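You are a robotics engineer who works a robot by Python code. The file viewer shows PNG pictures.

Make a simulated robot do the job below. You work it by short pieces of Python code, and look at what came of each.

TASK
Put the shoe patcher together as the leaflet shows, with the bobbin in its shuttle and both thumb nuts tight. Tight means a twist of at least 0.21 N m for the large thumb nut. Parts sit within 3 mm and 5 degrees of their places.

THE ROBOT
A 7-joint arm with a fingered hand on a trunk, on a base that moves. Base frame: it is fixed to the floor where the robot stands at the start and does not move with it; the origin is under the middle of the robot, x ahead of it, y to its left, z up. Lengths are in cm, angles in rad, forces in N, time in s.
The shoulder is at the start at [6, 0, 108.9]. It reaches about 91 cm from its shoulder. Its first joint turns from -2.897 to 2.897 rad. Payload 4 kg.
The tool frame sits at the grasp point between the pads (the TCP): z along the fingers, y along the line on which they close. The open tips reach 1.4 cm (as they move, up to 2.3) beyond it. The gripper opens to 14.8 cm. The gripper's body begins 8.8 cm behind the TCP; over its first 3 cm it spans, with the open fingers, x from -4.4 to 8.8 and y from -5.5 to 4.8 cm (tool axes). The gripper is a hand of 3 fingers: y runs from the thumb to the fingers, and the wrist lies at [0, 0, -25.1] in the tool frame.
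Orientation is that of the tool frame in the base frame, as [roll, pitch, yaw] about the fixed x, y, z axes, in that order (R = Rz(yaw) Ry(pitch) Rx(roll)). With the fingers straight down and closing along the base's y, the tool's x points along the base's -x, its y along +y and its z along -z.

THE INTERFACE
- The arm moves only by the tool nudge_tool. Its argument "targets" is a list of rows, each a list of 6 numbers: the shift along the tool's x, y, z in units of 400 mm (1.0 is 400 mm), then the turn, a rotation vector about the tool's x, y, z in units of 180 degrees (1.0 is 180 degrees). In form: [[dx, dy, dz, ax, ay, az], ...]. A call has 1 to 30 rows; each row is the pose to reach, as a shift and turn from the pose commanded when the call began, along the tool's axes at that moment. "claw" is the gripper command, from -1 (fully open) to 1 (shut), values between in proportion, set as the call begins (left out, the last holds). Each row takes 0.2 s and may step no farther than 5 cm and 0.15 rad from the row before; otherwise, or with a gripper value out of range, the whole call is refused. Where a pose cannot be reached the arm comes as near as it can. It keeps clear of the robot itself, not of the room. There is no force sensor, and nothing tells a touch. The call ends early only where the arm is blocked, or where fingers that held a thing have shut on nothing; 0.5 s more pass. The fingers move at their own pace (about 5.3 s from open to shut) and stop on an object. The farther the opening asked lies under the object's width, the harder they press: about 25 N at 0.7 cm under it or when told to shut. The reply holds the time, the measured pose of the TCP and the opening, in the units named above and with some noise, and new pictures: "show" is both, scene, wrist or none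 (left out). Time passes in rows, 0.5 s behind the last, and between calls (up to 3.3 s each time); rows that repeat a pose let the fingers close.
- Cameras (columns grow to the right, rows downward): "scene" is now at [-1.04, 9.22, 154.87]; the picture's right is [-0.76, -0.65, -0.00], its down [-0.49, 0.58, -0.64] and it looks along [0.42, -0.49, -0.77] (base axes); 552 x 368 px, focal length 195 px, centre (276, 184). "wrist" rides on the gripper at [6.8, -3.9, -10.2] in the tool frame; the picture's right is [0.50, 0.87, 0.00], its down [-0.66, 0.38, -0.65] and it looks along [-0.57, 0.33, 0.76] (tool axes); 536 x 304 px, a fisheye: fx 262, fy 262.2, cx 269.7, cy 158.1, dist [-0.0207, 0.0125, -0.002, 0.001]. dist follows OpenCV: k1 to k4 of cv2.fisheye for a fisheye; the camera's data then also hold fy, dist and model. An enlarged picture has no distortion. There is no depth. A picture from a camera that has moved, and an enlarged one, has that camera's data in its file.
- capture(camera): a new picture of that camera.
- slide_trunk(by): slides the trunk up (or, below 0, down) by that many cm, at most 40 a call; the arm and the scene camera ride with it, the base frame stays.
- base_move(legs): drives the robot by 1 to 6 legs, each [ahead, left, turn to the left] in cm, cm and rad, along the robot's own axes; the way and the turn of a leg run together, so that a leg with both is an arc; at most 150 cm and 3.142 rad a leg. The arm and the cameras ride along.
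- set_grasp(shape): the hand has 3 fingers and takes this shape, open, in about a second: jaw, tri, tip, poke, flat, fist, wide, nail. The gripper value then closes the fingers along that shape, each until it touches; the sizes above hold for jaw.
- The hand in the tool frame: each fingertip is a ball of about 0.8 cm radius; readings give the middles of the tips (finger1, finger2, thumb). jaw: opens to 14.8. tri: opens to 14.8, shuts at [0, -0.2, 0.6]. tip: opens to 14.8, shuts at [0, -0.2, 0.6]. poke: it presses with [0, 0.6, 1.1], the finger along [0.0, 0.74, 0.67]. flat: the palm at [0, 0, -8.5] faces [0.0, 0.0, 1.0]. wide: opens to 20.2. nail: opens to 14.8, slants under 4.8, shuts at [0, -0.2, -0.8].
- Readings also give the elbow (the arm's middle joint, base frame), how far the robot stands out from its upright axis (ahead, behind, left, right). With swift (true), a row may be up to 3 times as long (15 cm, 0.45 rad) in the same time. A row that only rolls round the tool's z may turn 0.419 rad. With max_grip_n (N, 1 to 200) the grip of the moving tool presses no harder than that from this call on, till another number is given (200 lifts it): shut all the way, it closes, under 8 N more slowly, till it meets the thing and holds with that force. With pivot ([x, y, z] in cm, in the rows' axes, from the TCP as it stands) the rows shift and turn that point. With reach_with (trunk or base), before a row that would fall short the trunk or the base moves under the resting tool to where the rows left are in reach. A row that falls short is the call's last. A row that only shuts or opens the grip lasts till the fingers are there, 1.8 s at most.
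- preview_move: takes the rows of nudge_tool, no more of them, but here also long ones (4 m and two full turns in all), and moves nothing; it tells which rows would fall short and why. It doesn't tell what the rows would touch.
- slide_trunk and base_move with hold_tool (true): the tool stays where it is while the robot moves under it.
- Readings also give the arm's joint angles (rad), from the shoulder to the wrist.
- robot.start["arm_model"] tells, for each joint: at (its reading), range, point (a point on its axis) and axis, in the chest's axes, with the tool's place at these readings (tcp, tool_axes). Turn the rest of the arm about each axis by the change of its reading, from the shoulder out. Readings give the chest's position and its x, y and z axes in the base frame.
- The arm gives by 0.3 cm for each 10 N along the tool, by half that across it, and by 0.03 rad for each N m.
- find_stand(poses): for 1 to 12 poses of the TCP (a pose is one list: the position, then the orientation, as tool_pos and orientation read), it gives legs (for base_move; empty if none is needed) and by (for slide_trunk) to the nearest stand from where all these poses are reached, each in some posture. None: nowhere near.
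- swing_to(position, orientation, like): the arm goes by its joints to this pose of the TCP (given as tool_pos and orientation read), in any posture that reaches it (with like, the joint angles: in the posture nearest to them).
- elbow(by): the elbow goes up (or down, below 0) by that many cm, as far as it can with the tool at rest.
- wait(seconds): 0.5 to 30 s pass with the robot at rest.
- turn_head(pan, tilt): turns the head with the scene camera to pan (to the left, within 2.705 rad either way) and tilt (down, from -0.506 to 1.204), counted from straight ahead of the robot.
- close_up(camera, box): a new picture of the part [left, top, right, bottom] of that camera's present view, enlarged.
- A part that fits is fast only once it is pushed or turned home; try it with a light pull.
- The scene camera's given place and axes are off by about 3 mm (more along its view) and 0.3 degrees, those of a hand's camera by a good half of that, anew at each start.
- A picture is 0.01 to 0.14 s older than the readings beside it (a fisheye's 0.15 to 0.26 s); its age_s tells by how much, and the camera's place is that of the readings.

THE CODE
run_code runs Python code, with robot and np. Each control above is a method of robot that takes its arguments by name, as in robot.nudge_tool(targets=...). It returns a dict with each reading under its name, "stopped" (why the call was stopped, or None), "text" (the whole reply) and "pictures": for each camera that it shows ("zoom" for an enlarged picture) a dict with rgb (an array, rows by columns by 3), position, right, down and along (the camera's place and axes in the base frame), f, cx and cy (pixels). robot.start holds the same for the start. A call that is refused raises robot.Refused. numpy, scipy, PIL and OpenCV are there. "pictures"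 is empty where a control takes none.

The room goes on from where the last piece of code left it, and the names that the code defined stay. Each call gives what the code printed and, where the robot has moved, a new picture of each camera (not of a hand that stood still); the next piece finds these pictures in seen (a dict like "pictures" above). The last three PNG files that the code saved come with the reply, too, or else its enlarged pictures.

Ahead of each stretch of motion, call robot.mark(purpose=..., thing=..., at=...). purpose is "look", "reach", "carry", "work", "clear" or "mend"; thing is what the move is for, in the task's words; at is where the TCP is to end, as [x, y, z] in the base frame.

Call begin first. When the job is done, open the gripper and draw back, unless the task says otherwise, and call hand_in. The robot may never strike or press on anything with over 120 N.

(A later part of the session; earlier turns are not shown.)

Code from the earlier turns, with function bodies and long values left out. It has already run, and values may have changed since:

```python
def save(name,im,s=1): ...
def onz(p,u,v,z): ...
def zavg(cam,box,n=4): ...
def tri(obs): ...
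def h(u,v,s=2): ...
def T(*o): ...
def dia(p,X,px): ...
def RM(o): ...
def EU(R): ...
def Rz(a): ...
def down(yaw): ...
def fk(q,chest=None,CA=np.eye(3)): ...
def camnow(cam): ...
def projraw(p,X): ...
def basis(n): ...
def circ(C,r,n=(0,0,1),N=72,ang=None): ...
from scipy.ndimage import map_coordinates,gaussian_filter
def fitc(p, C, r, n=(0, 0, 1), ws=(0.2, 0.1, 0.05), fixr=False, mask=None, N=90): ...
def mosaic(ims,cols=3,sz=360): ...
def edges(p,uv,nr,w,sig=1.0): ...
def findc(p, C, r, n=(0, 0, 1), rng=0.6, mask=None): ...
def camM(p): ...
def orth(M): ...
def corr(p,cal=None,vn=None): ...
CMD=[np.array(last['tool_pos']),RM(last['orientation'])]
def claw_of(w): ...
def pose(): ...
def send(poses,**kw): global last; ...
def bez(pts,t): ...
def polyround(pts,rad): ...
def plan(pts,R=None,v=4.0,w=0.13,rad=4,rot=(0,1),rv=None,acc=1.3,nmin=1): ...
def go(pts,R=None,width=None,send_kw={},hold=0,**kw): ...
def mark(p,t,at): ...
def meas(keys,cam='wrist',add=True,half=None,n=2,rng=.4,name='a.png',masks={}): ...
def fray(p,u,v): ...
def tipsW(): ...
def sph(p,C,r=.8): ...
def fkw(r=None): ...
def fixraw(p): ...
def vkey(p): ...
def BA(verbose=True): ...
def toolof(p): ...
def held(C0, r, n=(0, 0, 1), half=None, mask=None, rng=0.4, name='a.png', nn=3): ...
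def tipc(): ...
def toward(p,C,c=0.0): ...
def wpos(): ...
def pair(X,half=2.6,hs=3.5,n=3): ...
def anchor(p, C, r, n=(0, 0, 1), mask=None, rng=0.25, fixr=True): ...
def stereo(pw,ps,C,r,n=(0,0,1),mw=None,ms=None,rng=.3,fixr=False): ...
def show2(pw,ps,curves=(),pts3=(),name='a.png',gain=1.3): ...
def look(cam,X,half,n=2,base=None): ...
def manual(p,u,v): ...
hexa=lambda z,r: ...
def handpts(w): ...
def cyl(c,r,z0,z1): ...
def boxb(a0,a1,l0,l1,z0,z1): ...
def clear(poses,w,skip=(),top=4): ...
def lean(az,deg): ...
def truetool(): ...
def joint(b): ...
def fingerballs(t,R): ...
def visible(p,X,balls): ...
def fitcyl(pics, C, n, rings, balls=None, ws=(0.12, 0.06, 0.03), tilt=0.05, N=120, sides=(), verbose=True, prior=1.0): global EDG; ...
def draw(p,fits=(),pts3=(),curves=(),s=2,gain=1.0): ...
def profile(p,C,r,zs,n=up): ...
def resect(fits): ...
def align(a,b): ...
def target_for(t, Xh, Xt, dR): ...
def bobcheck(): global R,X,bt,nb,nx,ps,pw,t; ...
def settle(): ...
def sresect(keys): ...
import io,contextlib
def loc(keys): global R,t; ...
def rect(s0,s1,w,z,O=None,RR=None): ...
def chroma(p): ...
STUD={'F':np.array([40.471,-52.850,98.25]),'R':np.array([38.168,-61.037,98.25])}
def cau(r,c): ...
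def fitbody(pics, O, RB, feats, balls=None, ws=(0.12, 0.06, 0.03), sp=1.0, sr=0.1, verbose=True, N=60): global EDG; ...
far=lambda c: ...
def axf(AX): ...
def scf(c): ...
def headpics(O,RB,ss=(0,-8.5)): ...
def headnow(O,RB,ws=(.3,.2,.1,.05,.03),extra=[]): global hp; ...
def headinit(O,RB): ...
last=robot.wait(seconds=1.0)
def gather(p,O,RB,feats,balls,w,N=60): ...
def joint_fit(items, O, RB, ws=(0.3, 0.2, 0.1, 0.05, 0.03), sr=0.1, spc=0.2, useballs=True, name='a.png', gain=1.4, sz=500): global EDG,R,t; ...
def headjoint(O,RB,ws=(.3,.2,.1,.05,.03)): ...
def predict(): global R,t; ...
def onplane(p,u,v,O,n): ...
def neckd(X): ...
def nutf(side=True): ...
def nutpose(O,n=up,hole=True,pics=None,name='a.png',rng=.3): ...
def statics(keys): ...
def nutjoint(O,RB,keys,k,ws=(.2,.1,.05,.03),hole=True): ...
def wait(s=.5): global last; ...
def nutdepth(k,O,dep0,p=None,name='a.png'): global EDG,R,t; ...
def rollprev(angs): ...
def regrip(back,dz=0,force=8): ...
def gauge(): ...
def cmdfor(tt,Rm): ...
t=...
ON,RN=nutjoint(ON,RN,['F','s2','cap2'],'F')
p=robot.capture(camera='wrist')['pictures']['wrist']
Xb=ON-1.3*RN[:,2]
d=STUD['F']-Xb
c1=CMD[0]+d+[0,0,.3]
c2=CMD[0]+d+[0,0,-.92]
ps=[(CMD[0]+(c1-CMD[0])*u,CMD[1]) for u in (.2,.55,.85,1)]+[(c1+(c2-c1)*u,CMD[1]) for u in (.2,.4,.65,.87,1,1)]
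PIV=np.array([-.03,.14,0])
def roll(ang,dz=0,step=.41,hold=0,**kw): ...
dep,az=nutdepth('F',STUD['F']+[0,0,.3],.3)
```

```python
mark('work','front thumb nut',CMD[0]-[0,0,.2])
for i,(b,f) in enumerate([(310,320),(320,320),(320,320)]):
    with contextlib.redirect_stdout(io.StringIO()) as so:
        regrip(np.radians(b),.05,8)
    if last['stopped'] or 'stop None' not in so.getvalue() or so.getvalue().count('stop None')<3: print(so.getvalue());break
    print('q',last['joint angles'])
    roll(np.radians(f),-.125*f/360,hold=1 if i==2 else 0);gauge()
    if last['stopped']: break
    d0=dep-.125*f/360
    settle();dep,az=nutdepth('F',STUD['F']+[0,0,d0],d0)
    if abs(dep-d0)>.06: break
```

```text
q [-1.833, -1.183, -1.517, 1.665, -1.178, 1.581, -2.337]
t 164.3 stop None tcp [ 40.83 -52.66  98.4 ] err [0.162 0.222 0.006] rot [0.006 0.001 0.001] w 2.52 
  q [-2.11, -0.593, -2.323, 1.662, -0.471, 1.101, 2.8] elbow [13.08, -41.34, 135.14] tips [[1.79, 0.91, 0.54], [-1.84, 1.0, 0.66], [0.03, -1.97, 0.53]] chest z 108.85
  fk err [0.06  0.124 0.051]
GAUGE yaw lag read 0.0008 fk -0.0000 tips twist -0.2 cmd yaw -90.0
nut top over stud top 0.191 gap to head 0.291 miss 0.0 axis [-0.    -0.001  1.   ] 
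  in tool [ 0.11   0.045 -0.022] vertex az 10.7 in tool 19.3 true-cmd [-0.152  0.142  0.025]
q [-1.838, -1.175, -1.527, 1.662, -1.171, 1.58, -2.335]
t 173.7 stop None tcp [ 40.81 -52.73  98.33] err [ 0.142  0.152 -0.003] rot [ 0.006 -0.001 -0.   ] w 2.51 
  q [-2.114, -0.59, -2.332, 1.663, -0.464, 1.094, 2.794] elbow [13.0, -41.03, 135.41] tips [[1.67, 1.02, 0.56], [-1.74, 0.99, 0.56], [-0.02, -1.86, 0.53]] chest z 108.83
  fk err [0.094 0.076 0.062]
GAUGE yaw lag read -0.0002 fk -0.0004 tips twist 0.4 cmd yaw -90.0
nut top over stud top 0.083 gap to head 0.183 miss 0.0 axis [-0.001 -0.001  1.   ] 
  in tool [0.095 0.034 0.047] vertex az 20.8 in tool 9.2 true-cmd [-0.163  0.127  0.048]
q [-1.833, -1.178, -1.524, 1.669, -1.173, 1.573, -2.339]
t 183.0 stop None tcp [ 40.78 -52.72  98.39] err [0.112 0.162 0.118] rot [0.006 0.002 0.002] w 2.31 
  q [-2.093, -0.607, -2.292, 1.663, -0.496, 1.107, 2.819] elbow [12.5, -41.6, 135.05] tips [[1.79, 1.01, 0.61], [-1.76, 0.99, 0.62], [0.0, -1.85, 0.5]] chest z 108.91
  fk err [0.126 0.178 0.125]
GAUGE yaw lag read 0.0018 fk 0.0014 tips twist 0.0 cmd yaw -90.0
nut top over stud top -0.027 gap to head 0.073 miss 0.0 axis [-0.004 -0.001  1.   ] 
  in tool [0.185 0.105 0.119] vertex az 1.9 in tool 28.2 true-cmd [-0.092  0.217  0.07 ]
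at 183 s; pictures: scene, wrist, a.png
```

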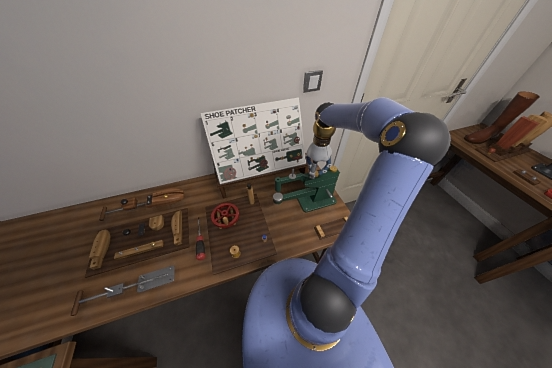

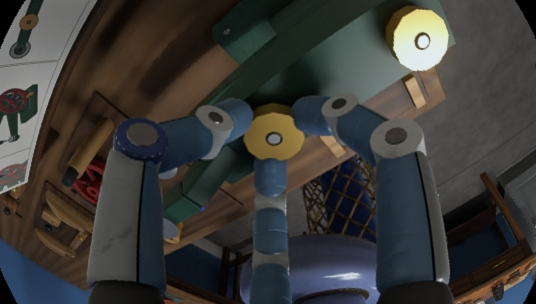

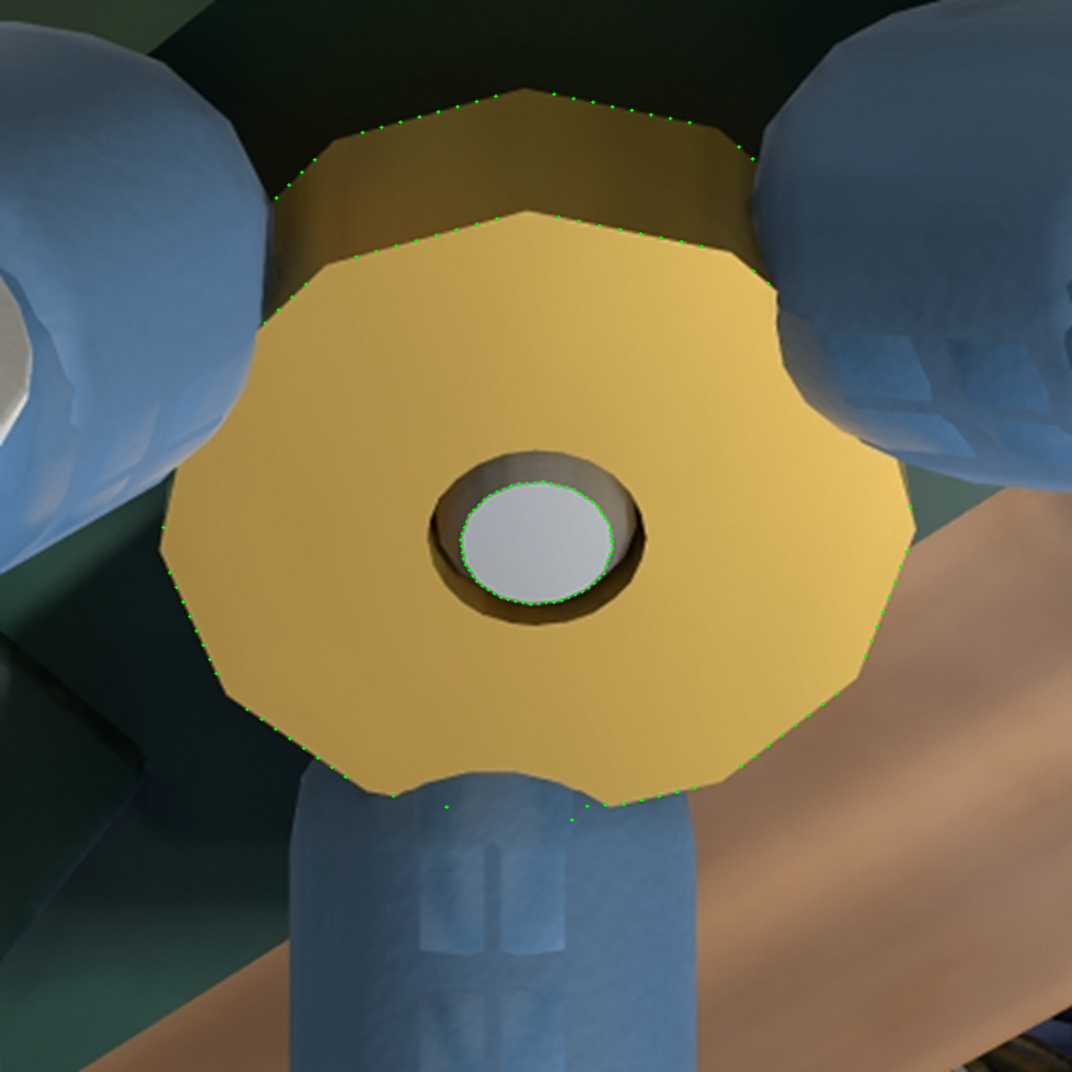

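```python
mark('work','front thumb nut',CMD[0])
regrip(np.radians(325),.07,8)
roll(np.radians(205),-.125*205/360,hold=1);gauge()
d0=dep-.125*205/360
dep,az=nutdepth('F',STUD['F']+[0,0,d0],d0);print(d0)
```

```text
t 184.2 stop None tcp [ 40.77 -52.71  98.4 ] err [0.102 0.172 0.128] rot [0.006 0.003 0.005] w 3.49 
  q [-2.093, -0.607, -2.29, 1.663, -0.497, 1.107, 2.815] elbow [12.55, -41.43, 135.25] tips [[2.36, 1.3, 0.61], [-2.29, 1.38, 0.63], [-0.02, -2.65, 0.6]] chest z 108.91
t 187.6 stop None tcp [ 40.74 -52.8   98.44] err [0.115 0.157 0.098] rot [0.001 0.005 0.002] w 3.62 
  q [-1.84, -1.197, -1.508, 1.662, -1.192, 1.6, -2.419] elbow [8.53, -52.95, 121.43] tips [[2.36, 1.3, 0.61], [-2.27, 1.45, 0.69], [-0.02, -2.65, 0.6]] chest z 108.76
  fk err [0.186 0.244 0.02 ]
t 188.7 stop None tcp [ 40.68 -52.81  98.38] err [0.055 0.147 0.038] rot [ 0.002  0.005 -0.004] w 2.64 
  q [-1.84, -1.197, -1.51, 1.662, -1.192, 1.599, -2.414] elbow [8.53, -52.95, 121.43] tips [[1.79, 0.97, 0.48], [-1.85, 0.96, 0.55], [-0.06, -1.91, 0.53]] chest z 108.75
t 191.1 stop None tcp [ 40.41 -52.52  98.39] err [-0.074  0.196  0.119] rot [-0.001  0.005  0.   ] w 2.53 
  q [-1.95, -0.723, -2.037, 1.676, -0.693, 1.19, 0.871] elbow [10.33, -44.73, 132.69] tips [[1.67, 1.05, 0.48], [-1.85, 0.96, 0.55], [0.05, -1.88, 0.64]] chest z 108.77
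  fk err [0.16  0.301 0.087]
GAUGE yaw lag read 0.0004 fk 0.0019 tips twist 2.1 cmd yaw 30.0
nut top over stud top -0.099 gap to head 0.001 miss 0.0 axis [ 0.003 -0.001  1.   ] 
  in tool [0.13  0.072 0.191] vertex az 7.9 in tool 22.1 true-cmd [-0.16  -0.136  0.072]
-0.09864773538959658
at 191 s; pictures: scene, wrist, a.png
```

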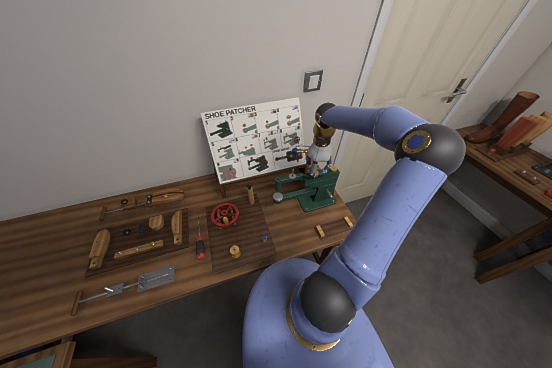

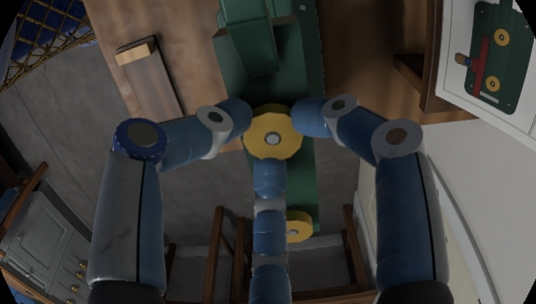

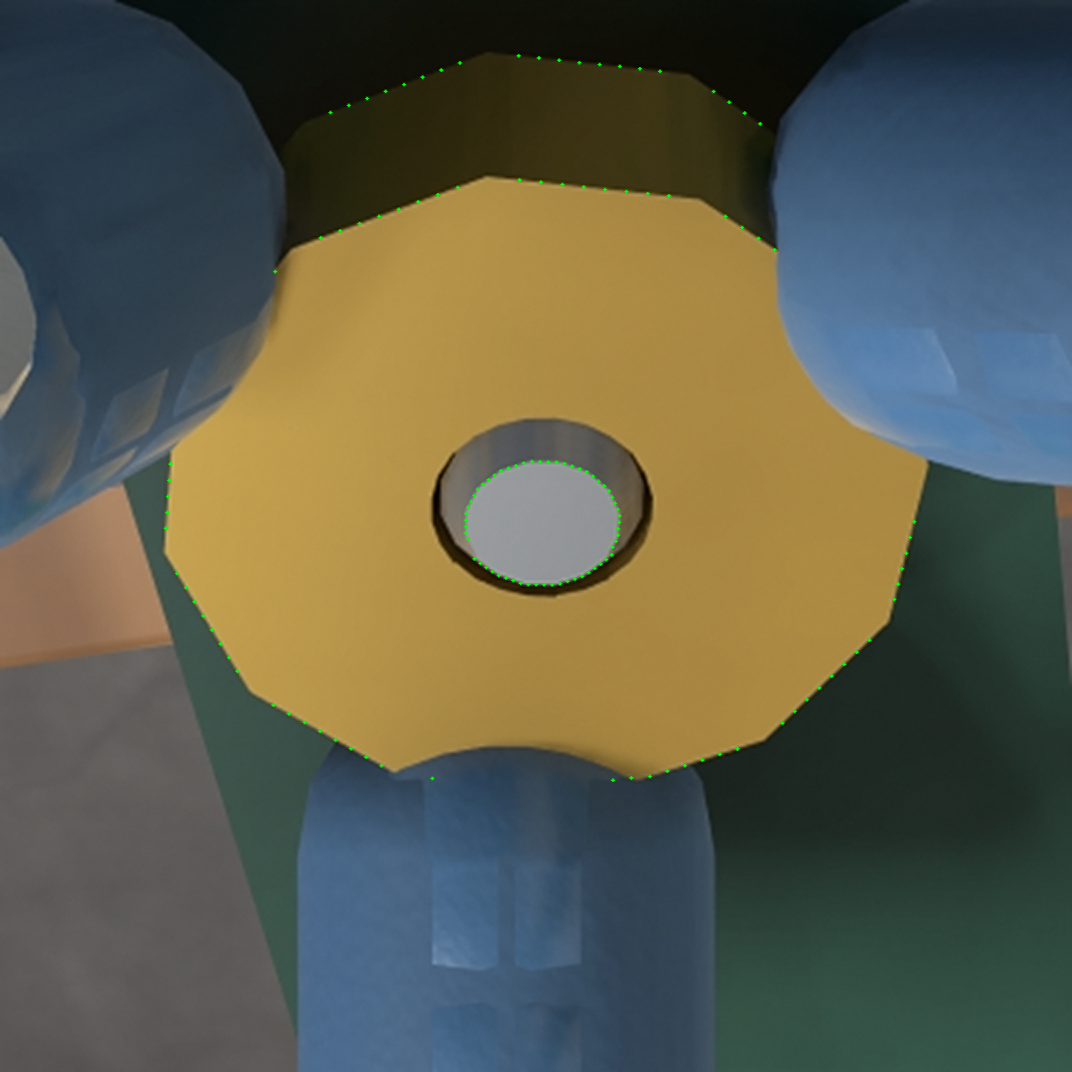

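```python
mark('work','front thumb nut',CMD[0])
az0=az
roll(np.radians(60),-.02,step=.2,hold=1,claw=1,max_grip_n=25);gauge()
dep,az=nutdepth('F',STUD['F']+[0,0,-.115],-.115);print('lag',(az-(az0-60))%30)
```

```text
t 192.8 stop None tcp [ 40.66 -52.55  98.34] err [0.036 0.196 0.089] rot [ 0.003  0.003 -0.002] w 2.53 
  q [-2.037, -0.641, -2.201, 1.672, -0.562, 1.127, 1.826] elbow [11.9, -42.76, 134.52] tips [[1.84, 0.92, 0.51], [-1.59, 1.07, 0.39], [-0.06, -1.71, 0.47]] chest z 108.77
  fk err [ 0.111  0.342 -0.009]
GAUGE yaw lag read -0.0024 fk -0.0016 tips twist -3.1 cmd yaw -30.0
nut top over stud top -0.117 gap to head -0.017 miss 0.001 axis [-0.001  0.002  1.   ] 
  in tool [0.214 0.083 0.147] vertex az 11.0 in tool 18.9 true-cmd [-0.296  0.074  0.03 ]
lag 3.130779230206876
at 193 s; pictures: scene, wrist, a.png
```

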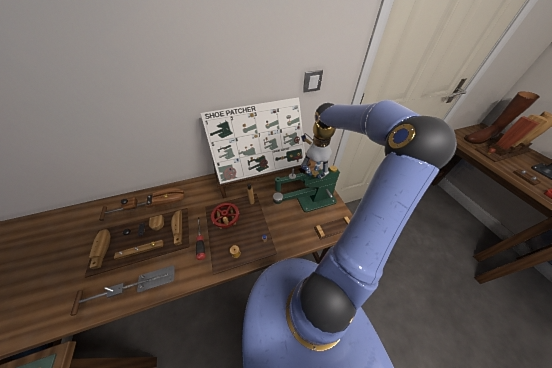

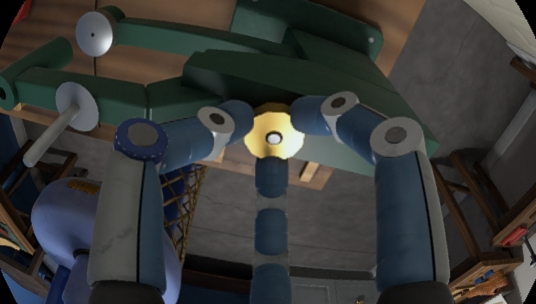

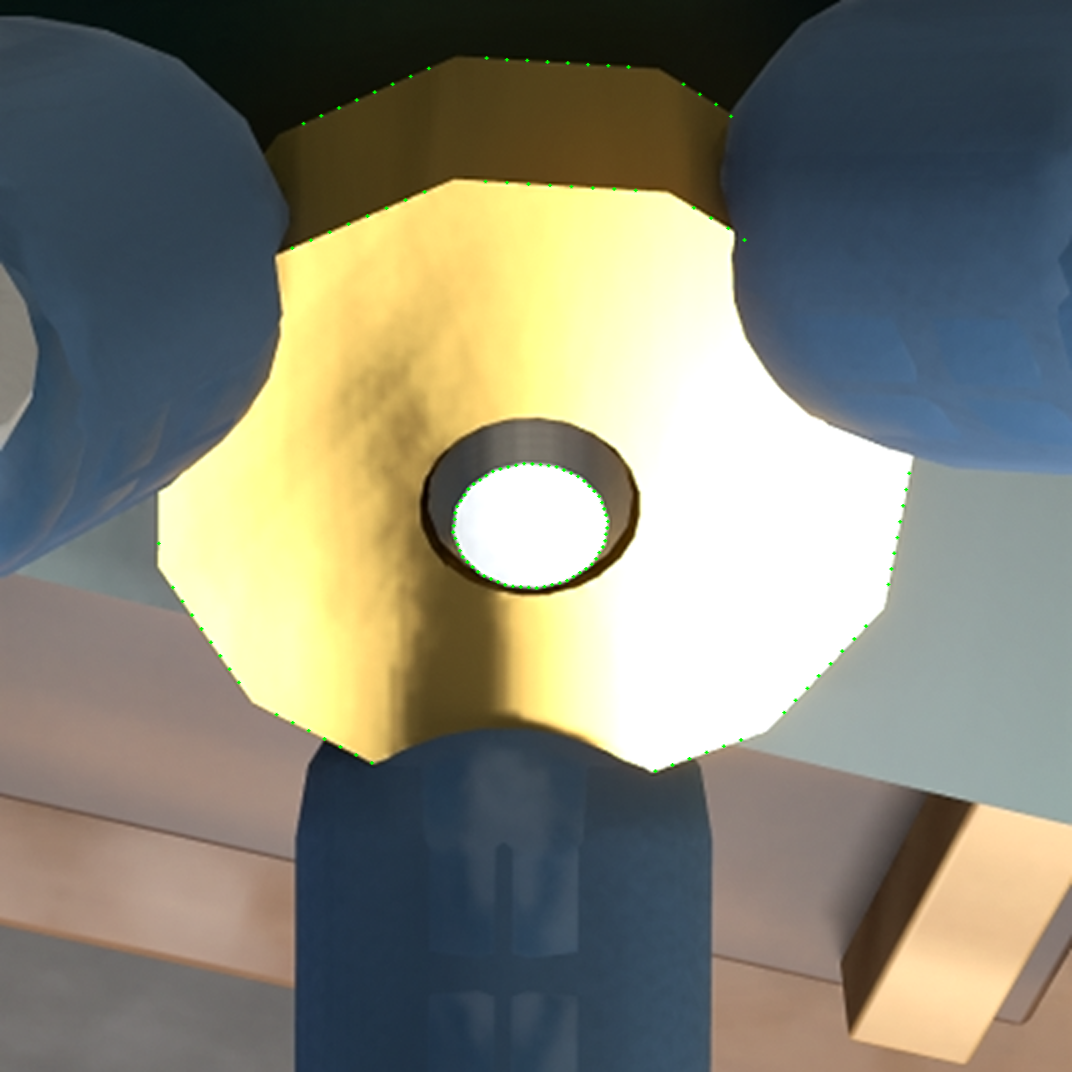

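```python
az0=az
roll(np.radians(35),-.012,step=.2,hold=1);gauge()
dep,az=nutdepth('F',STUD['F']+[0,0,-.125],-.125);print('lag',(az-(az0-35))%30)
```

```text
t 194.4 stop None tcp [ 40.88 -52.74  98.33] err [0.213 0.08  0.091] rot [0.002 0.004 0.001] w 2.5 
  q [-2.053, -0.637, -2.222, 1.663, -0.55, 1.124, 2.424] elbow [11.97, -42.52, 134.51] tips [[1.72, 0.37, 0.43], [-1.43, 1.49, 0.55], [-0.01, -1.61, 0.42]] chest z 108.79
  fk err [0.325 0.209 0.002]
GAUGE yaw lag read 0.0015 fk 0.0007 tips twist -11.5 cmd yaw -65.0
nut top over stud top -0.12 gap to head -0.02 miss 0.001 axis [0.    0.002 1.   ] 
  in tool [0.063 0.131 0.131] vertex az 2.3 in tool 22.7 true-cmd [-0.103  0.082  0.022]
lag 26.317356205441328
at 194 s; pictures: scene, wrist, a.png
```

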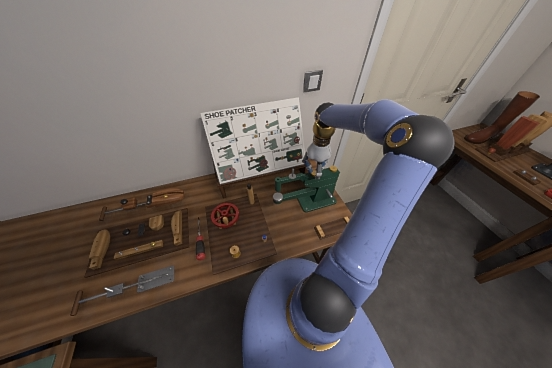

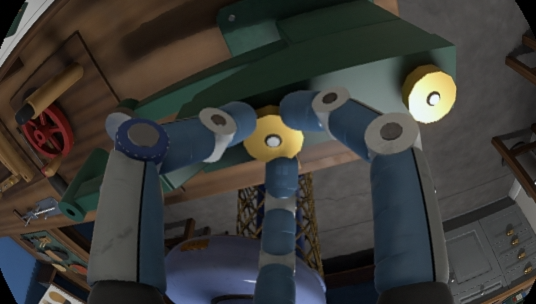

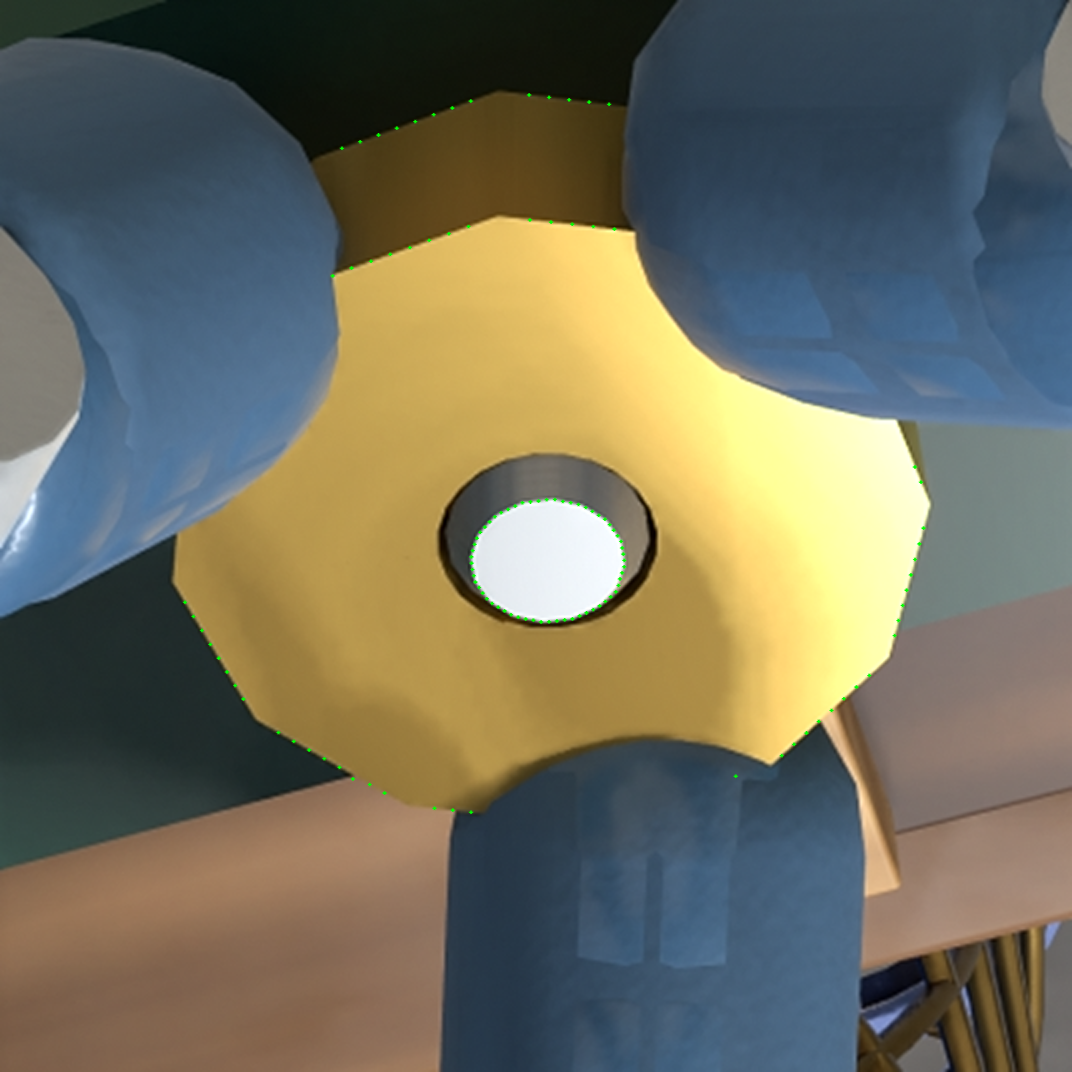

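```python
import cv2
r=robot.capture(camera='wrist');print({k:v for k,v in r.items() if k not in('pictures',)})
```

```text
{'stopped': None, 'text': 'taken', 'taken': ''}
at 194 s; pictures: none, as the robot has not moved
```

```python
def shots(cs,hs=26):
    out=[]
    for u,v,z in cs:
        acc=[]
        for k in range(3):
            p=robot.close_up(camera='wrist',box=[u-hs,v-hs,u+hs,v+hs])['pictures']['zoom'];acc.append(np.asarray(p['rgb'],float))
        p=dict(p);p['rgb']=np.mean(acc,0);p['z']=z;out.append(p)
    return out
def motion(A,B):
    rows=[];rhs=[]
    for a,b in zip(A,B):
        g=lambda p:gaussian_filter(np.sqrt(p['rgb'].mean(2)),1.5).astype(np.float32)
        ga,gb=g(a),g(b);W=np.eye(2,3,dtype=np.float32)
        s,_=cv2.phaseCorrelate(ga.astype(float),gb.astype(float),cv2.createHanningWindow(ga.shape[::-1],cv2.CV_64F));W[:,2]=s
        try: cc,W=cv2.findTransformECC(ga,gb,W,cv2.MOTION_EUCLIDEAN,(3,200,1e-6),None,5)
        except Exception as e: print('fail');continue
        c=np.array([a['cx'],a['cy'],1.]);d=(W@c-c[:2])/a['f']
        al,ri,dn=[np.array(a[k]) for k in('along','right','down')]
        D=(a['z']-a['position'][2])/al[2] if a['z']<120 else a['z']
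        print('  patch D %.0f cc %.4f shift'%(D,cc),np.round(d*1000,2))
        for e,dd in((ri,d[0]),(dn,d[1])):
            rows.append(np.r_[-e/D,-np.cross(al,e)]);rhs.append(dd)
    rows=np.array(rows);rhs=np.array(rhs);w=np.ones(len(rhs))
    for i in range(6):
        x=np.linalg.lstsq(rows*w[:,None],rhs*w,rcond=None)[0];r=rows@x-rhs;w=1/np.sqrt(1+(r/.0002)**2)
    print('camera moved',x[:3],'turned mrad',x[3:]*1000,'res mrad',np.round(r*1000,2))
    tc=x[:3]+np.cross(x[3:],CMD[0]-np.array(A[0]['position']));print('tcp moved',tc)
    return x
CS=[(430,95,98.1),(232,28,79.6),(45,130,81.5),(72,212,99.6),(485,245,250),(505,140,0),(330,240,0),(35,255,79)]
SA=shots(CS)
print(SA[0]['rgb'].shape,SA[0]['f'])
save('a.png',np.vstack([np.hstack([cv2.resize(p['rgb'],(300,300)) for p in SA[i:i+4]]) for i in (0,4)]).astype(np.uint8))
```

```text
(536, 536, 3) 1537.0
at 194 s; pictures: a.png
```

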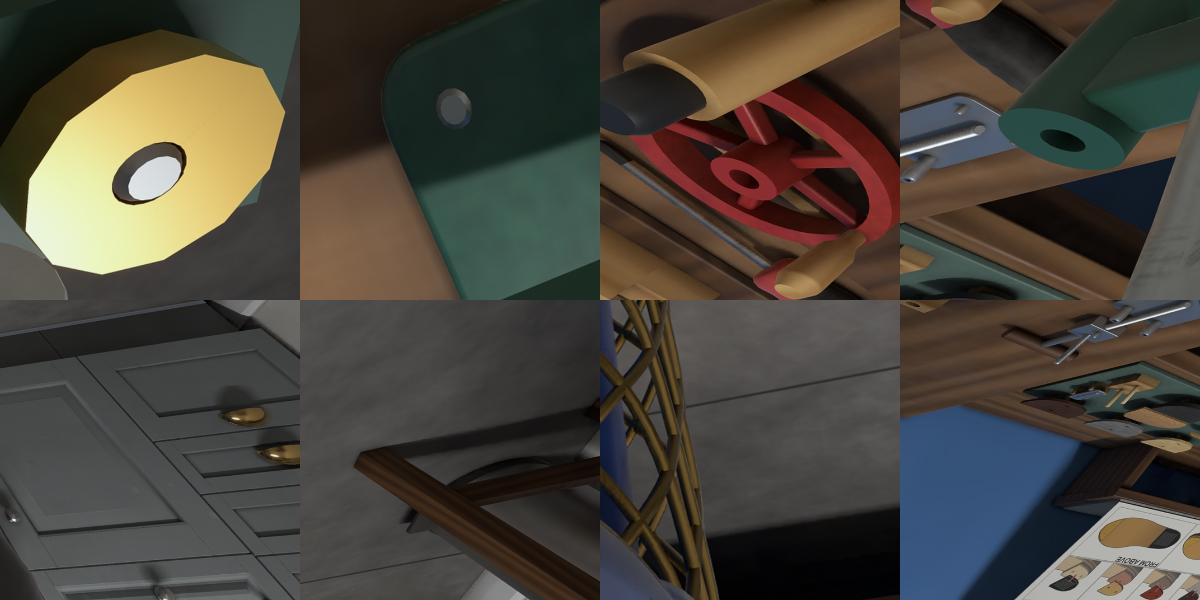

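```python
SA[7]['z']=121
mark('work','front thumb nut',CMD[0])
send([(CMD[0],CMD[1])],claw=claw_of(3.7));gauge()
settle()
SB=shots(CS)
use=[0,1,2,4,5,6,7]
x=motion([SA[i] for i in use],[SB[i] for i in use])
dep,az=nutdepth('F',STUD['F']+[0,0,-.12],-.12)
```

```text
t 195.8 stop None tcp [ 40.77 -52.58  98.33] err [0.103 0.24  0.091] rot [ 0.002  0.004 -0.001] w 3.67 
  q [-2.051, -0.634, -2.222, 1.667, -0.548, 1.126, 2.424] elbow [11.87, -42.41, 134.67] tips [[2.27, 1.28, 0.6], [-2.31, 1.36, 0.56], [0.09, -2.54, 0.61]] chest z 108.79
GAUGE yaw lag read -0.0005 fk -0.0002 tips twist 0.3 cmd yaw -65.0
  patch D 14 cc 0.9867 shift [  3.29 -15.02]
  patch D 39 cc 0.9984 shift [ 1.24 -6.11]
  patch D 36 cc 0.9939 shift [-0.73 -1.67]
  patch D 250 cc 0.9779 shift [ 1.13 -0.39]
  patch D 144 cc 0.9983 shift [ 1.14 -0.53]
  patch D 144 cc 0.9992 shift [ 0.78 -1.35]
  patch D 121 cc 0.9986 shift [ 0.36 -2.07]
camera moved [-0.11   0.125  0.141] turned mrad [ 0.085 -0.489 -0.304] res mrad [-0.05 -0.01  0.24  0.88  2.27 -3.95 -0.51 -0.12 -0.4  -0.61 -0.04  0.21  0.42  0.64]
tcp moved [-0.104  0.128  0.139]
nut top over stud top -0.107 gap to head -0.007 miss 0.0 axis [0.001 0.001 1.   ] 
  in tool [0.168 0.093 0.201] vertex az 0.4 in tool 24.5 true-cmd [-0.182  0.161  0.106]
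at 196 s; pictures: scene, wrist, a.png
```

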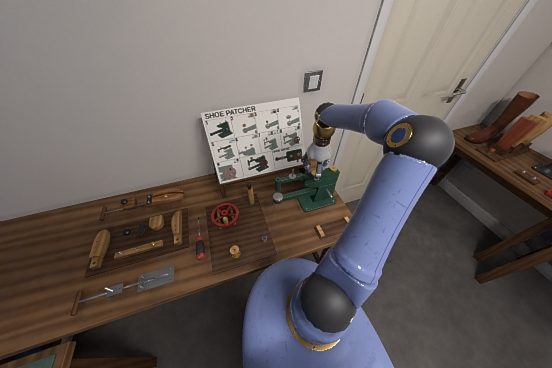

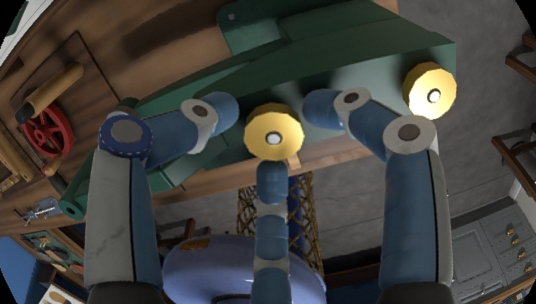

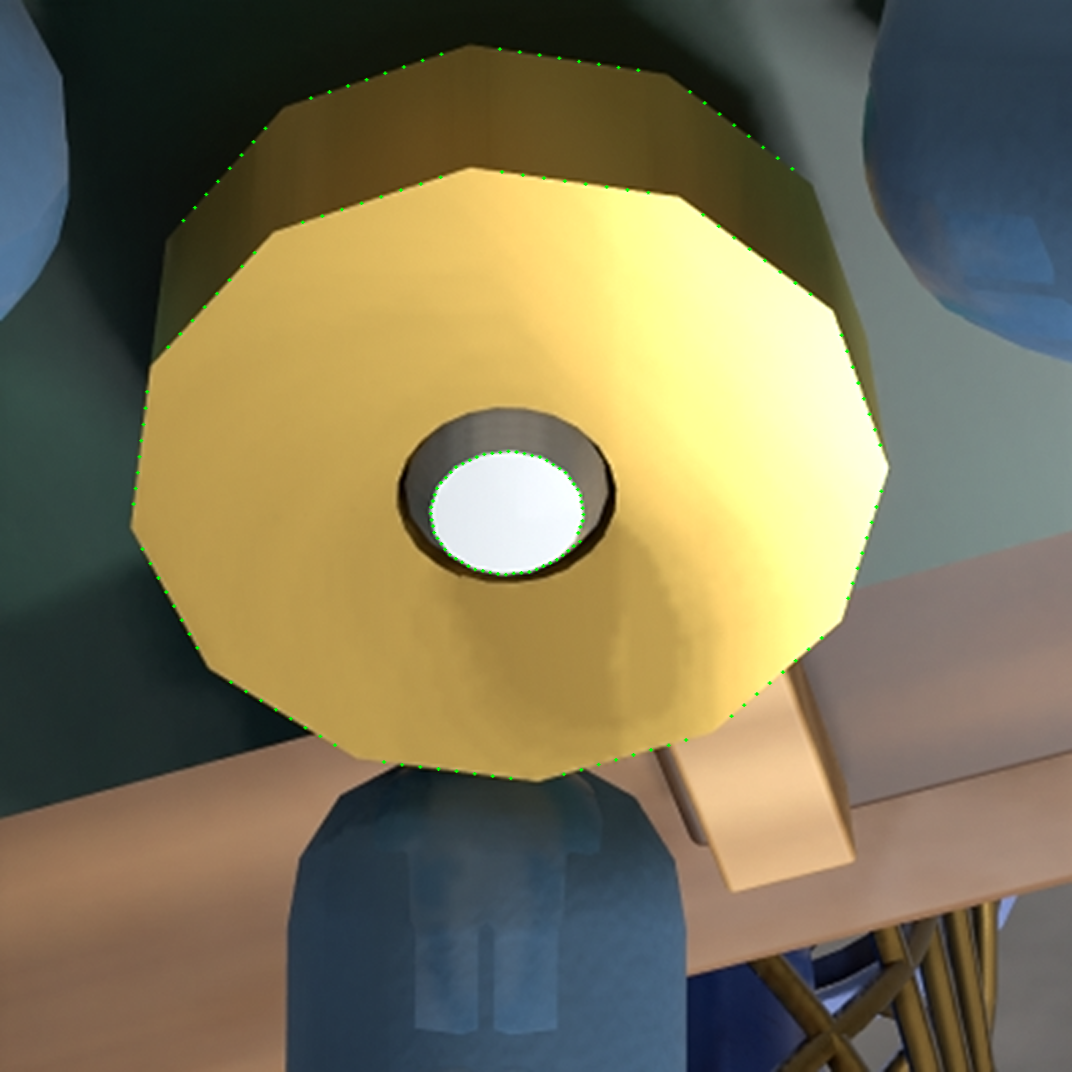

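```python
for i in range(2):
    nutdepth('R',STUD['R']+[0,0,-.12],-.12,name='b.png')
    dep,az=nutdepth('F',STUD['F']+[0,0,-.11],-.11,name=None)
print(robot.start['arm_model'])
print(last['text'])
```

```text
nut top over stud top -0.106 gap to head -0.006 miss 0.001 axis [0. 0. 1.] 
  in tool [6.589 5.604 0.186] vertex az 27.8 in tool 27.2 true-cmd [-0.2    0.122  0.093]
nut top over stud top -0.107 gap to head -0.007 miss 0.0 axis [0.001 0.001 1.   ] 
  in tool [0.178 0.091 0.183] vertex az 0.5 in tool 24.5 true-cmd [-0.188  0.17   0.087]
nut top over stud top -0.106 gap to head -0.006 miss 0.001 axis [0. 0. 1.] 
  in tool [6.589 5.604 0.185] vertex az 27.8 in tool 27.2 true-cmd [-0.201  0.122  0.093]
nut top over stud top -0.107 gap to head -0.007 miss 0.0 axis [0.001 0.001 1.   ] 
  in tool [0.178 0.091 0.183] vertex az 0.5 in tool 24.5 true-cmd [-0.188  0.17   0.087]
{'at': [0.03508, -0.46129, -1.19799, 2.03994, -0.44384, 1.30743, -2.64173], 'range': [[-2.86234, 2.86234], [-1.46608, 2.05949], [-2.56563, 2.56563], [0.03491, 2.56563], [-2.86234, 2.86234], [-2.00713, 2.00713], [-3.00197, 3.00197]], 'point': [[6.01, 0.0, -16.17], [6.01, 0.0, 0.02], [1.52, 0.16, 9.06], [-7.89, -2.92, 30.75], [-4.06, -13.19, 31.24], [6.11, -31.82, 25.52], [6.11, -31.82, 18.52]], 'axis': [[-0.0001, 0.0, -1.0], [0.035, 0.9994, 0.0], [-0.4448, 0.0156, 0.8955], [0.8462, 0.3349, 0.4145], [0.4628, -0.8474, -0.2603], [0.8776, 0.4794, -0.0001], [-0.0001, 0.0, -1.0]], 'slides': [False, False, False, False, False, False, False], 'tcp': [6.11, -31.83, 0.45], 'tool_axes': [[-1.0, -0.0001, 0.0001], [-0.0001, 1.0, 0.0], [-0.0001, 0.0, -1.0]]}
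clock: 195.8
tool_pos: [40.77, -52.58, 98.33]
orientation: [3.139, 0.003, -1.135]
width: 3.67
shape: jaw
fingertips: [[2.27, 1.28, 0.6], [-2.31, 1.36, 0.56], [0.09, -2.54, 0.61]]
joint angles: [-2.051, -0.634, -2.222, 1.667, -0.548, 1.126, 2.424]
elbow: [11.87, -42.41, 134.67]
joints allow a turn about the tool's z of: [0.698, -5.76]
trunk travel left (down, up): [-52.3, 6.7]
robot x, y, heading: [-1.34, -20.21, -0.263]
stands out: [59.4, 31.2, 32.6, 31.0]
chest position: [-1.18, -20.17, 108.79]
chest axes: [[0.9654, -0.2608, -0.0001], [0.2608, 0.9654, 0.0], [0.0001, 0.0, 1.0]]
head pan, tilt: [-0.332, 0.852]
at 196 s; pictures: b.png
```

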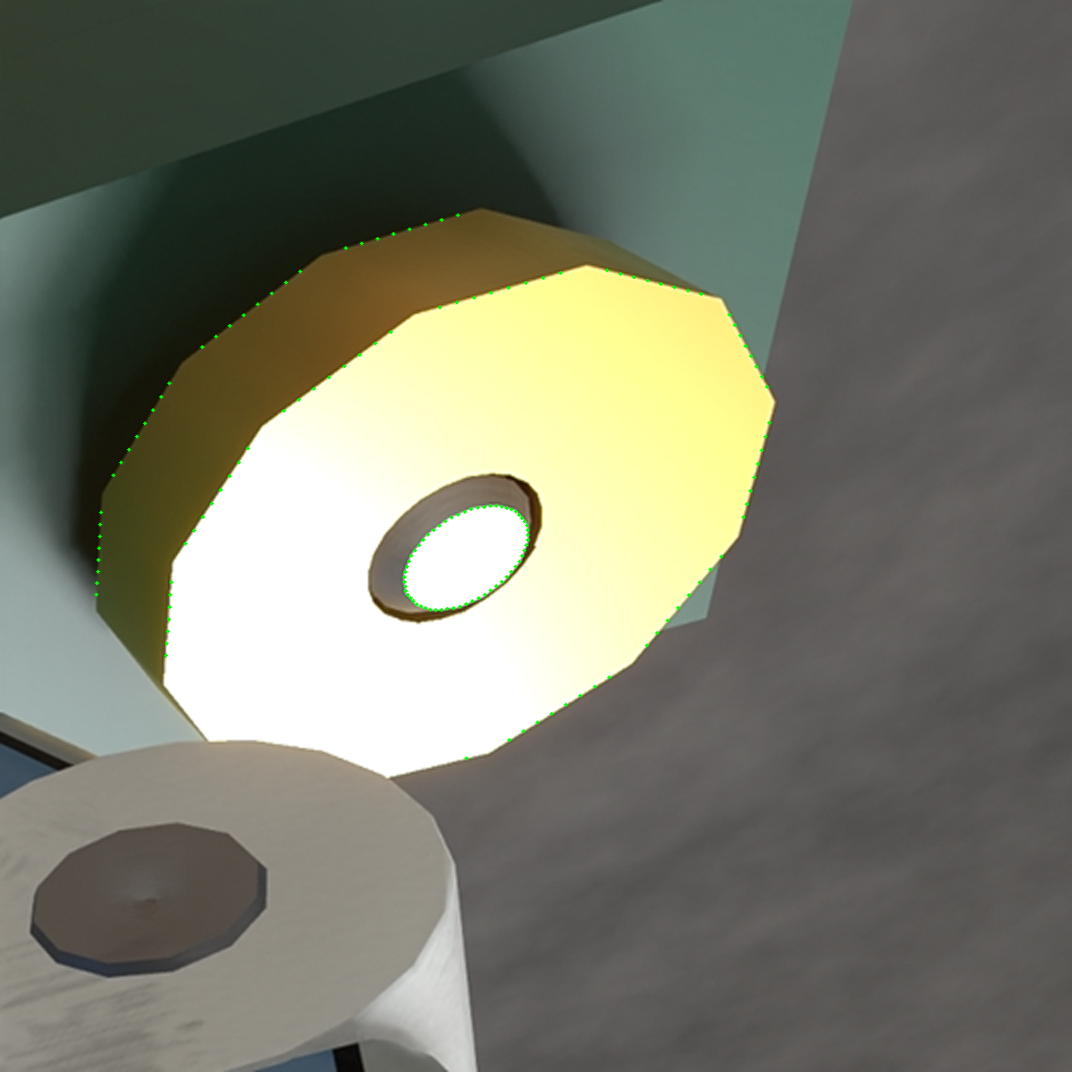

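```python
def roll(ang,dz=0,step=.41,hold=0,sh=(0,0,0),**kw):
    n=int(np.ceil(abs(ang)/step+1));w=np.ones(n);w[0]=w[-1]=.5
    if n==1: w[:]=1
    s=np.cumsum(w)/w.sum();c0,R0_=CMD[0].copy(),CMD[1].copy()
    ps=[(c0+np.array(sh)*u+R0_@(PIV-Rz(ang*u)@PIV+[0,0,-dz*u]),R0_@Rz(ang*u)) for u in s];ps+=[ps[-1]]*hold
    r=send(ps,**kw)
    if not isinstance(r,str): print('  fk err',fkw()[0]-CMD[0])
    return r
mark('work','front thumb nut',CMD[0])
roll(-np.radians(100),0,sh=(.05,-.1,0))
send([(CMD[0],CMD[1])],claw=1,max_grip_n=18);gauge();settle()
dep,az=nutdepth('F',STUD['F']+[0,0,-.11],-.11,name='b.png');az0=az
roll(np.radians(20),0,step=.2);gauge();settle()
dep,az=nutdepth('F',STUD['F']+[0,0,-.11],-.11);print('nut turned',(az0-az+4)%30-4)
```

```text
t 197.4 stop None tcp [ 40.68 -52.66  98.26] err [0.158 0.16  0.021] rot [ 0.001 -0.002  0.002] w 3.74 
  q [-1.876, -0.857, -1.855, 1.674, -0.855, 1.288, 0.89] elbow [9.25, -47.83, 130.06] tips [[2.27, 1.28, 0.6], [-2.33, 1.3, 0.65], [0.09, -2.54, 0.61]] chest z 108.79
  fk err [0.159 0.267 0.05 ]
t 199.5 stop None tcp [ 40.67 -52.6   98.23] err [ 0.148  0.22  -0.009] rot [ 0.002 -0.001  0.002] w 2.47 
  q [-1.878, -0.857, -1.855, 1.674, -0.855, 1.288, 0.89] elbow [9.14, -47.86, 130.33] tips [[1.62, 0.88, 0.38], [-1.65, 1.06, 0.51], [-0.03, -1.9, 0.47]] chest z 108.78
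GAUGE yaw lag read 0.0021 fk 0.0040 tips twist -1.7 cmd yaw 35.0
nut top over stud top -0.12 gap to head -0.02 miss 0.001 axis [ 0.001 -0.004  1.   ] 
  in tool [ 0.02  -0.055  0.09 ] vertex az 0.5 in tool 4.5 true-cmd [-0.036 -0.086 -0.019]
t 200.5 stop None tcp [ 40.66 -52.64  98.25] err [0.089 0.169 0.011] rot [0.005 0.    0.003] w 2.47 
  q [-1.901, -0.81, -1.92, 1.669, -0.794, 1.251, 1.196] elbow [9.77, -46.89, 130.97] tips [[1.75, 0.58, 0.49], [-1.49, 1.32, 0.52], [-0.03, -1.9, 0.47]] chest z 108.79
  fk err [0.229 0.299 0.035]
GAUGE yaw lag read 0.0032 fk 0.0046 tips twist -8.0 cmd yaw 15.0
nut top over stud top -0.121 gap to head -0.021 miss 0.001 axis [ 0.001 -0.004  1.   ] 
  in tool [ 0.054 -0.051  0.135] vertex az 29.2 in tool 16.0 true-cmd [-0.138 -0.104  0.025]
nut turned 1.3438375449800546
at 200 s; pictures: scene, wrist, b.png, a.png
```

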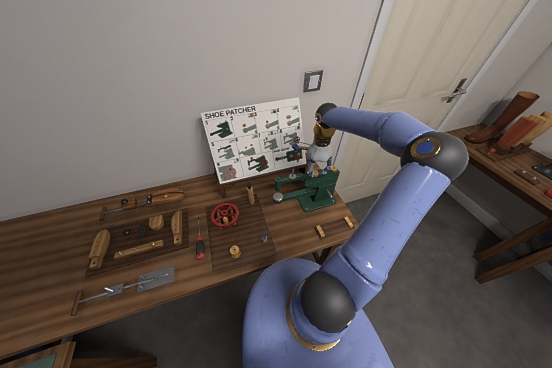

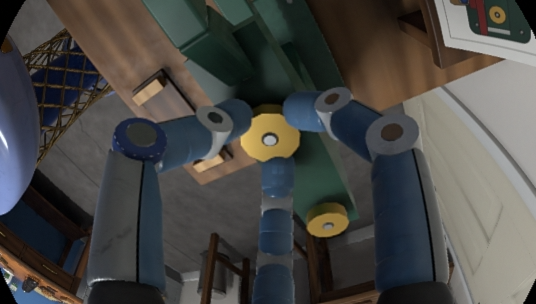

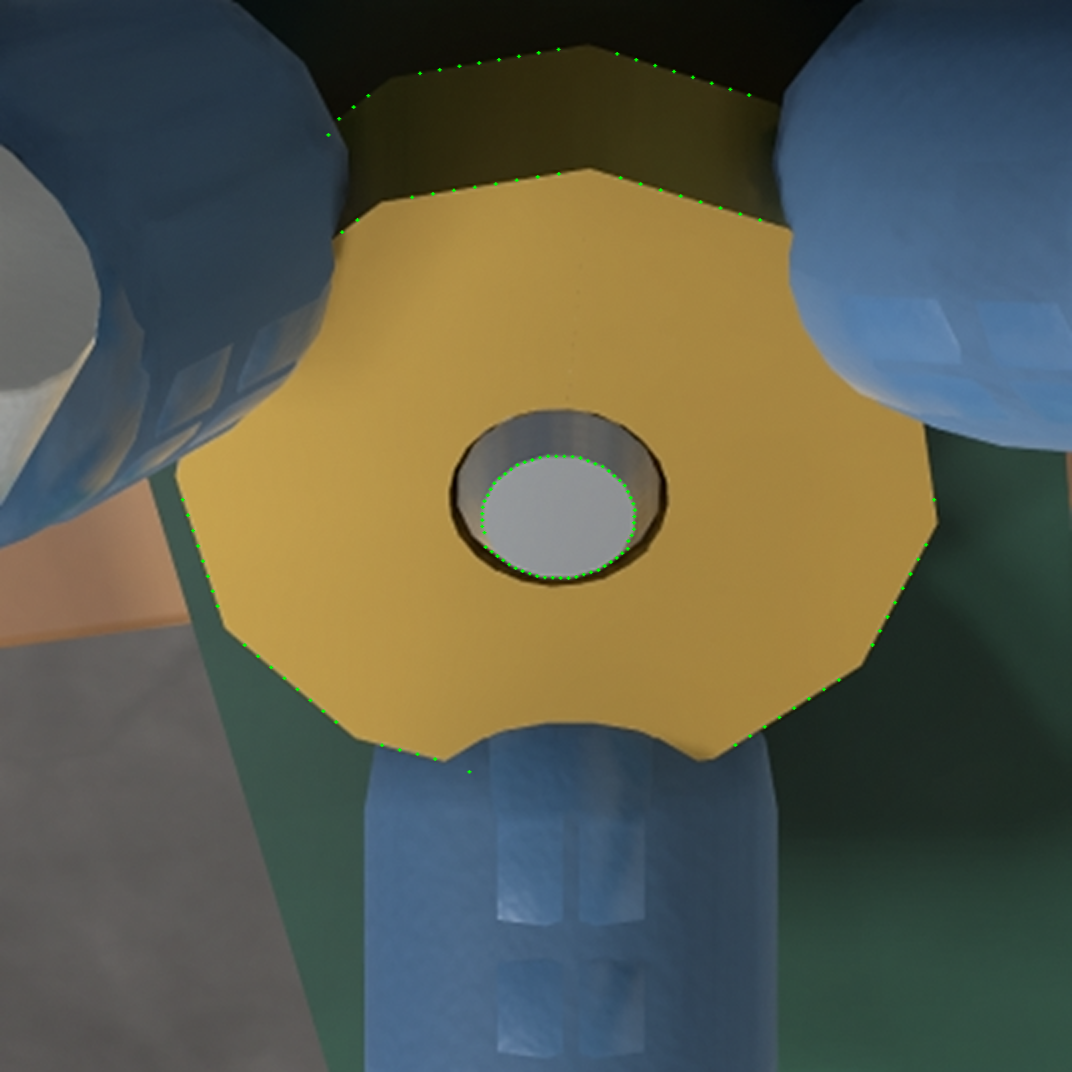

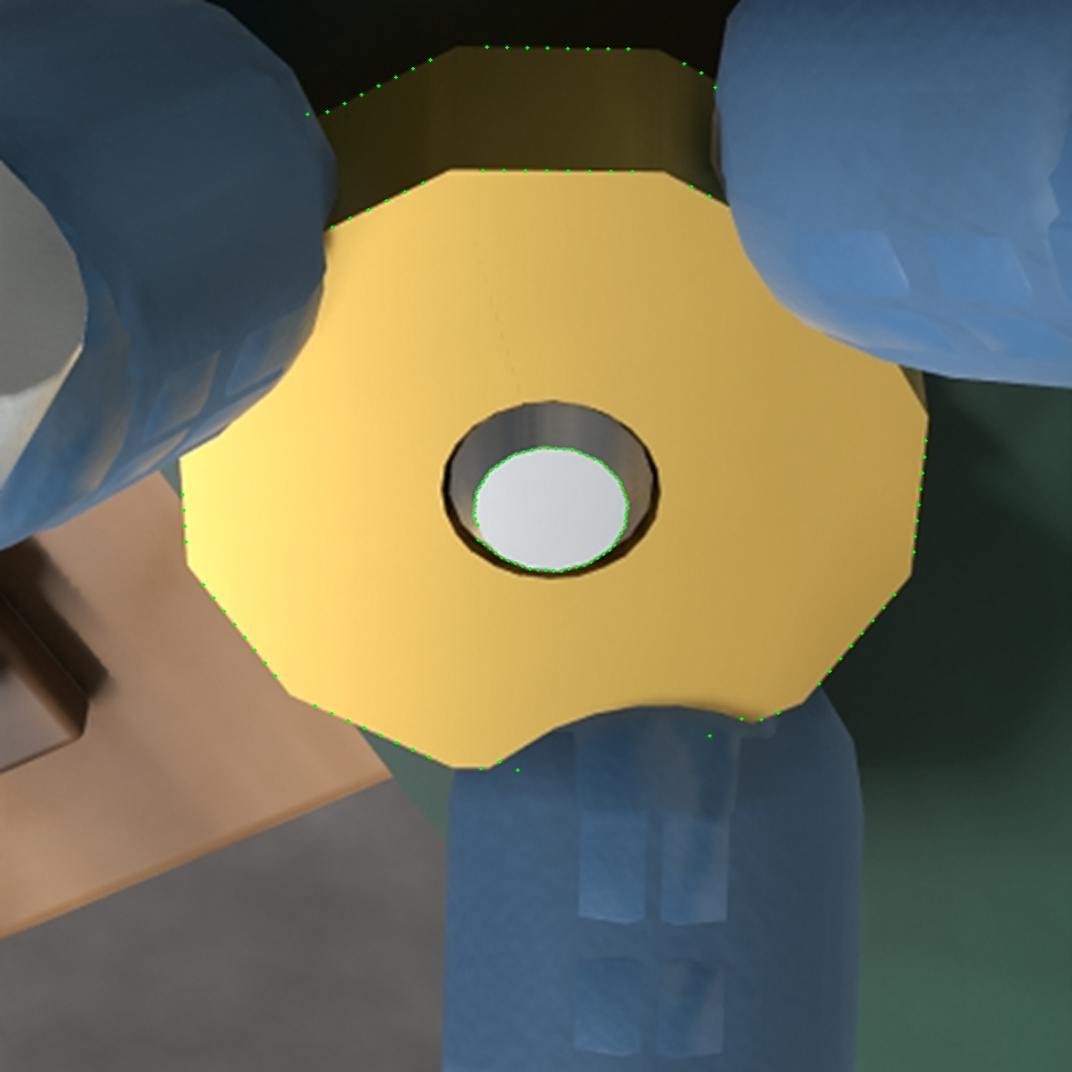

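```python
CS=[(326,222,98.1),(152,88,80.4),(505,30,88),(70,70,50),(490,190,170),(370,262,0),(215,255,0),(30,255,150),(205,45,99)]
SA=shots(CS,20)
wait(1.5);gauge()
SB=shots(CS,20)
x=motion(SA,SB)
dep,az=nutdepth('F',STUD['F']+[0,0,-.11],-.11,name=None)
save('a.png',np.vstack([np.hstack([cv2.resize(p['rgb'],(300,300)) for p in SA[i:i+3]]) for i in (0,3,6)]).astype(np.uint8))
```

```text
t 202.0 err [ 0.219  0.029 -0.009] fk err [0.255 0.147 0.044] rot [0.005 0.    0.003] 2.51 [[1.24, 1.19, 0.5], [-1.53, 1.14, 0.57], [0.0, -2.11, 0.67]]
GAUGE yaw lag read 0.0032 fk 0.0057 tips twist 2.4 cmd yaw 15.0
  patch D 14 cc 0.9729 shift [-6.82 -0.99]
  patch D 37 cc 0.9942 shift [-1.37 -1.22]
  patch D 27 cc 0.9894 shift [  7.91 -10.64]
  patch D 77 cc 0.9852 shift [7.64 4.57]
  patch D 170 cc 0.8861 shift [10.91  6.41]
  patch D 143 cc 0.9812 shift [ 5.   -1.51]
  patch D 143 cc 0.9988 shift [4.8  0.86]
  patch D 150 cc 0.9973 shift [15.82  1.83]
  patch D 13 cc 0.8792 shift [27.62 -8.14]
camera moved [-0.08  -0.064  0.088] turned mrad [ 5.731  2.294 -4.872] res mrad [ 15.16  -6.25   9.16   0.09  -0.     8.16  -0.02  -3.82  -3.38  -4.72   2.54   3.05   2.74   0.68  -8.28  -0.24 -19.2   -0.02]
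tcp moved [-0.131  0.022  0.069]
nut top over stud top -0.12 gap to head -0.02 miss 0.001 axis [-0.001 -0.001  1.   ] 
  in tool [ 0.11  -0.227  0.157] vertex az 27.9 in tool 17.3 true-cmd [-0.146 -0.289  0.047]
at 202 s; pictures: scene, wrist, a.png
```

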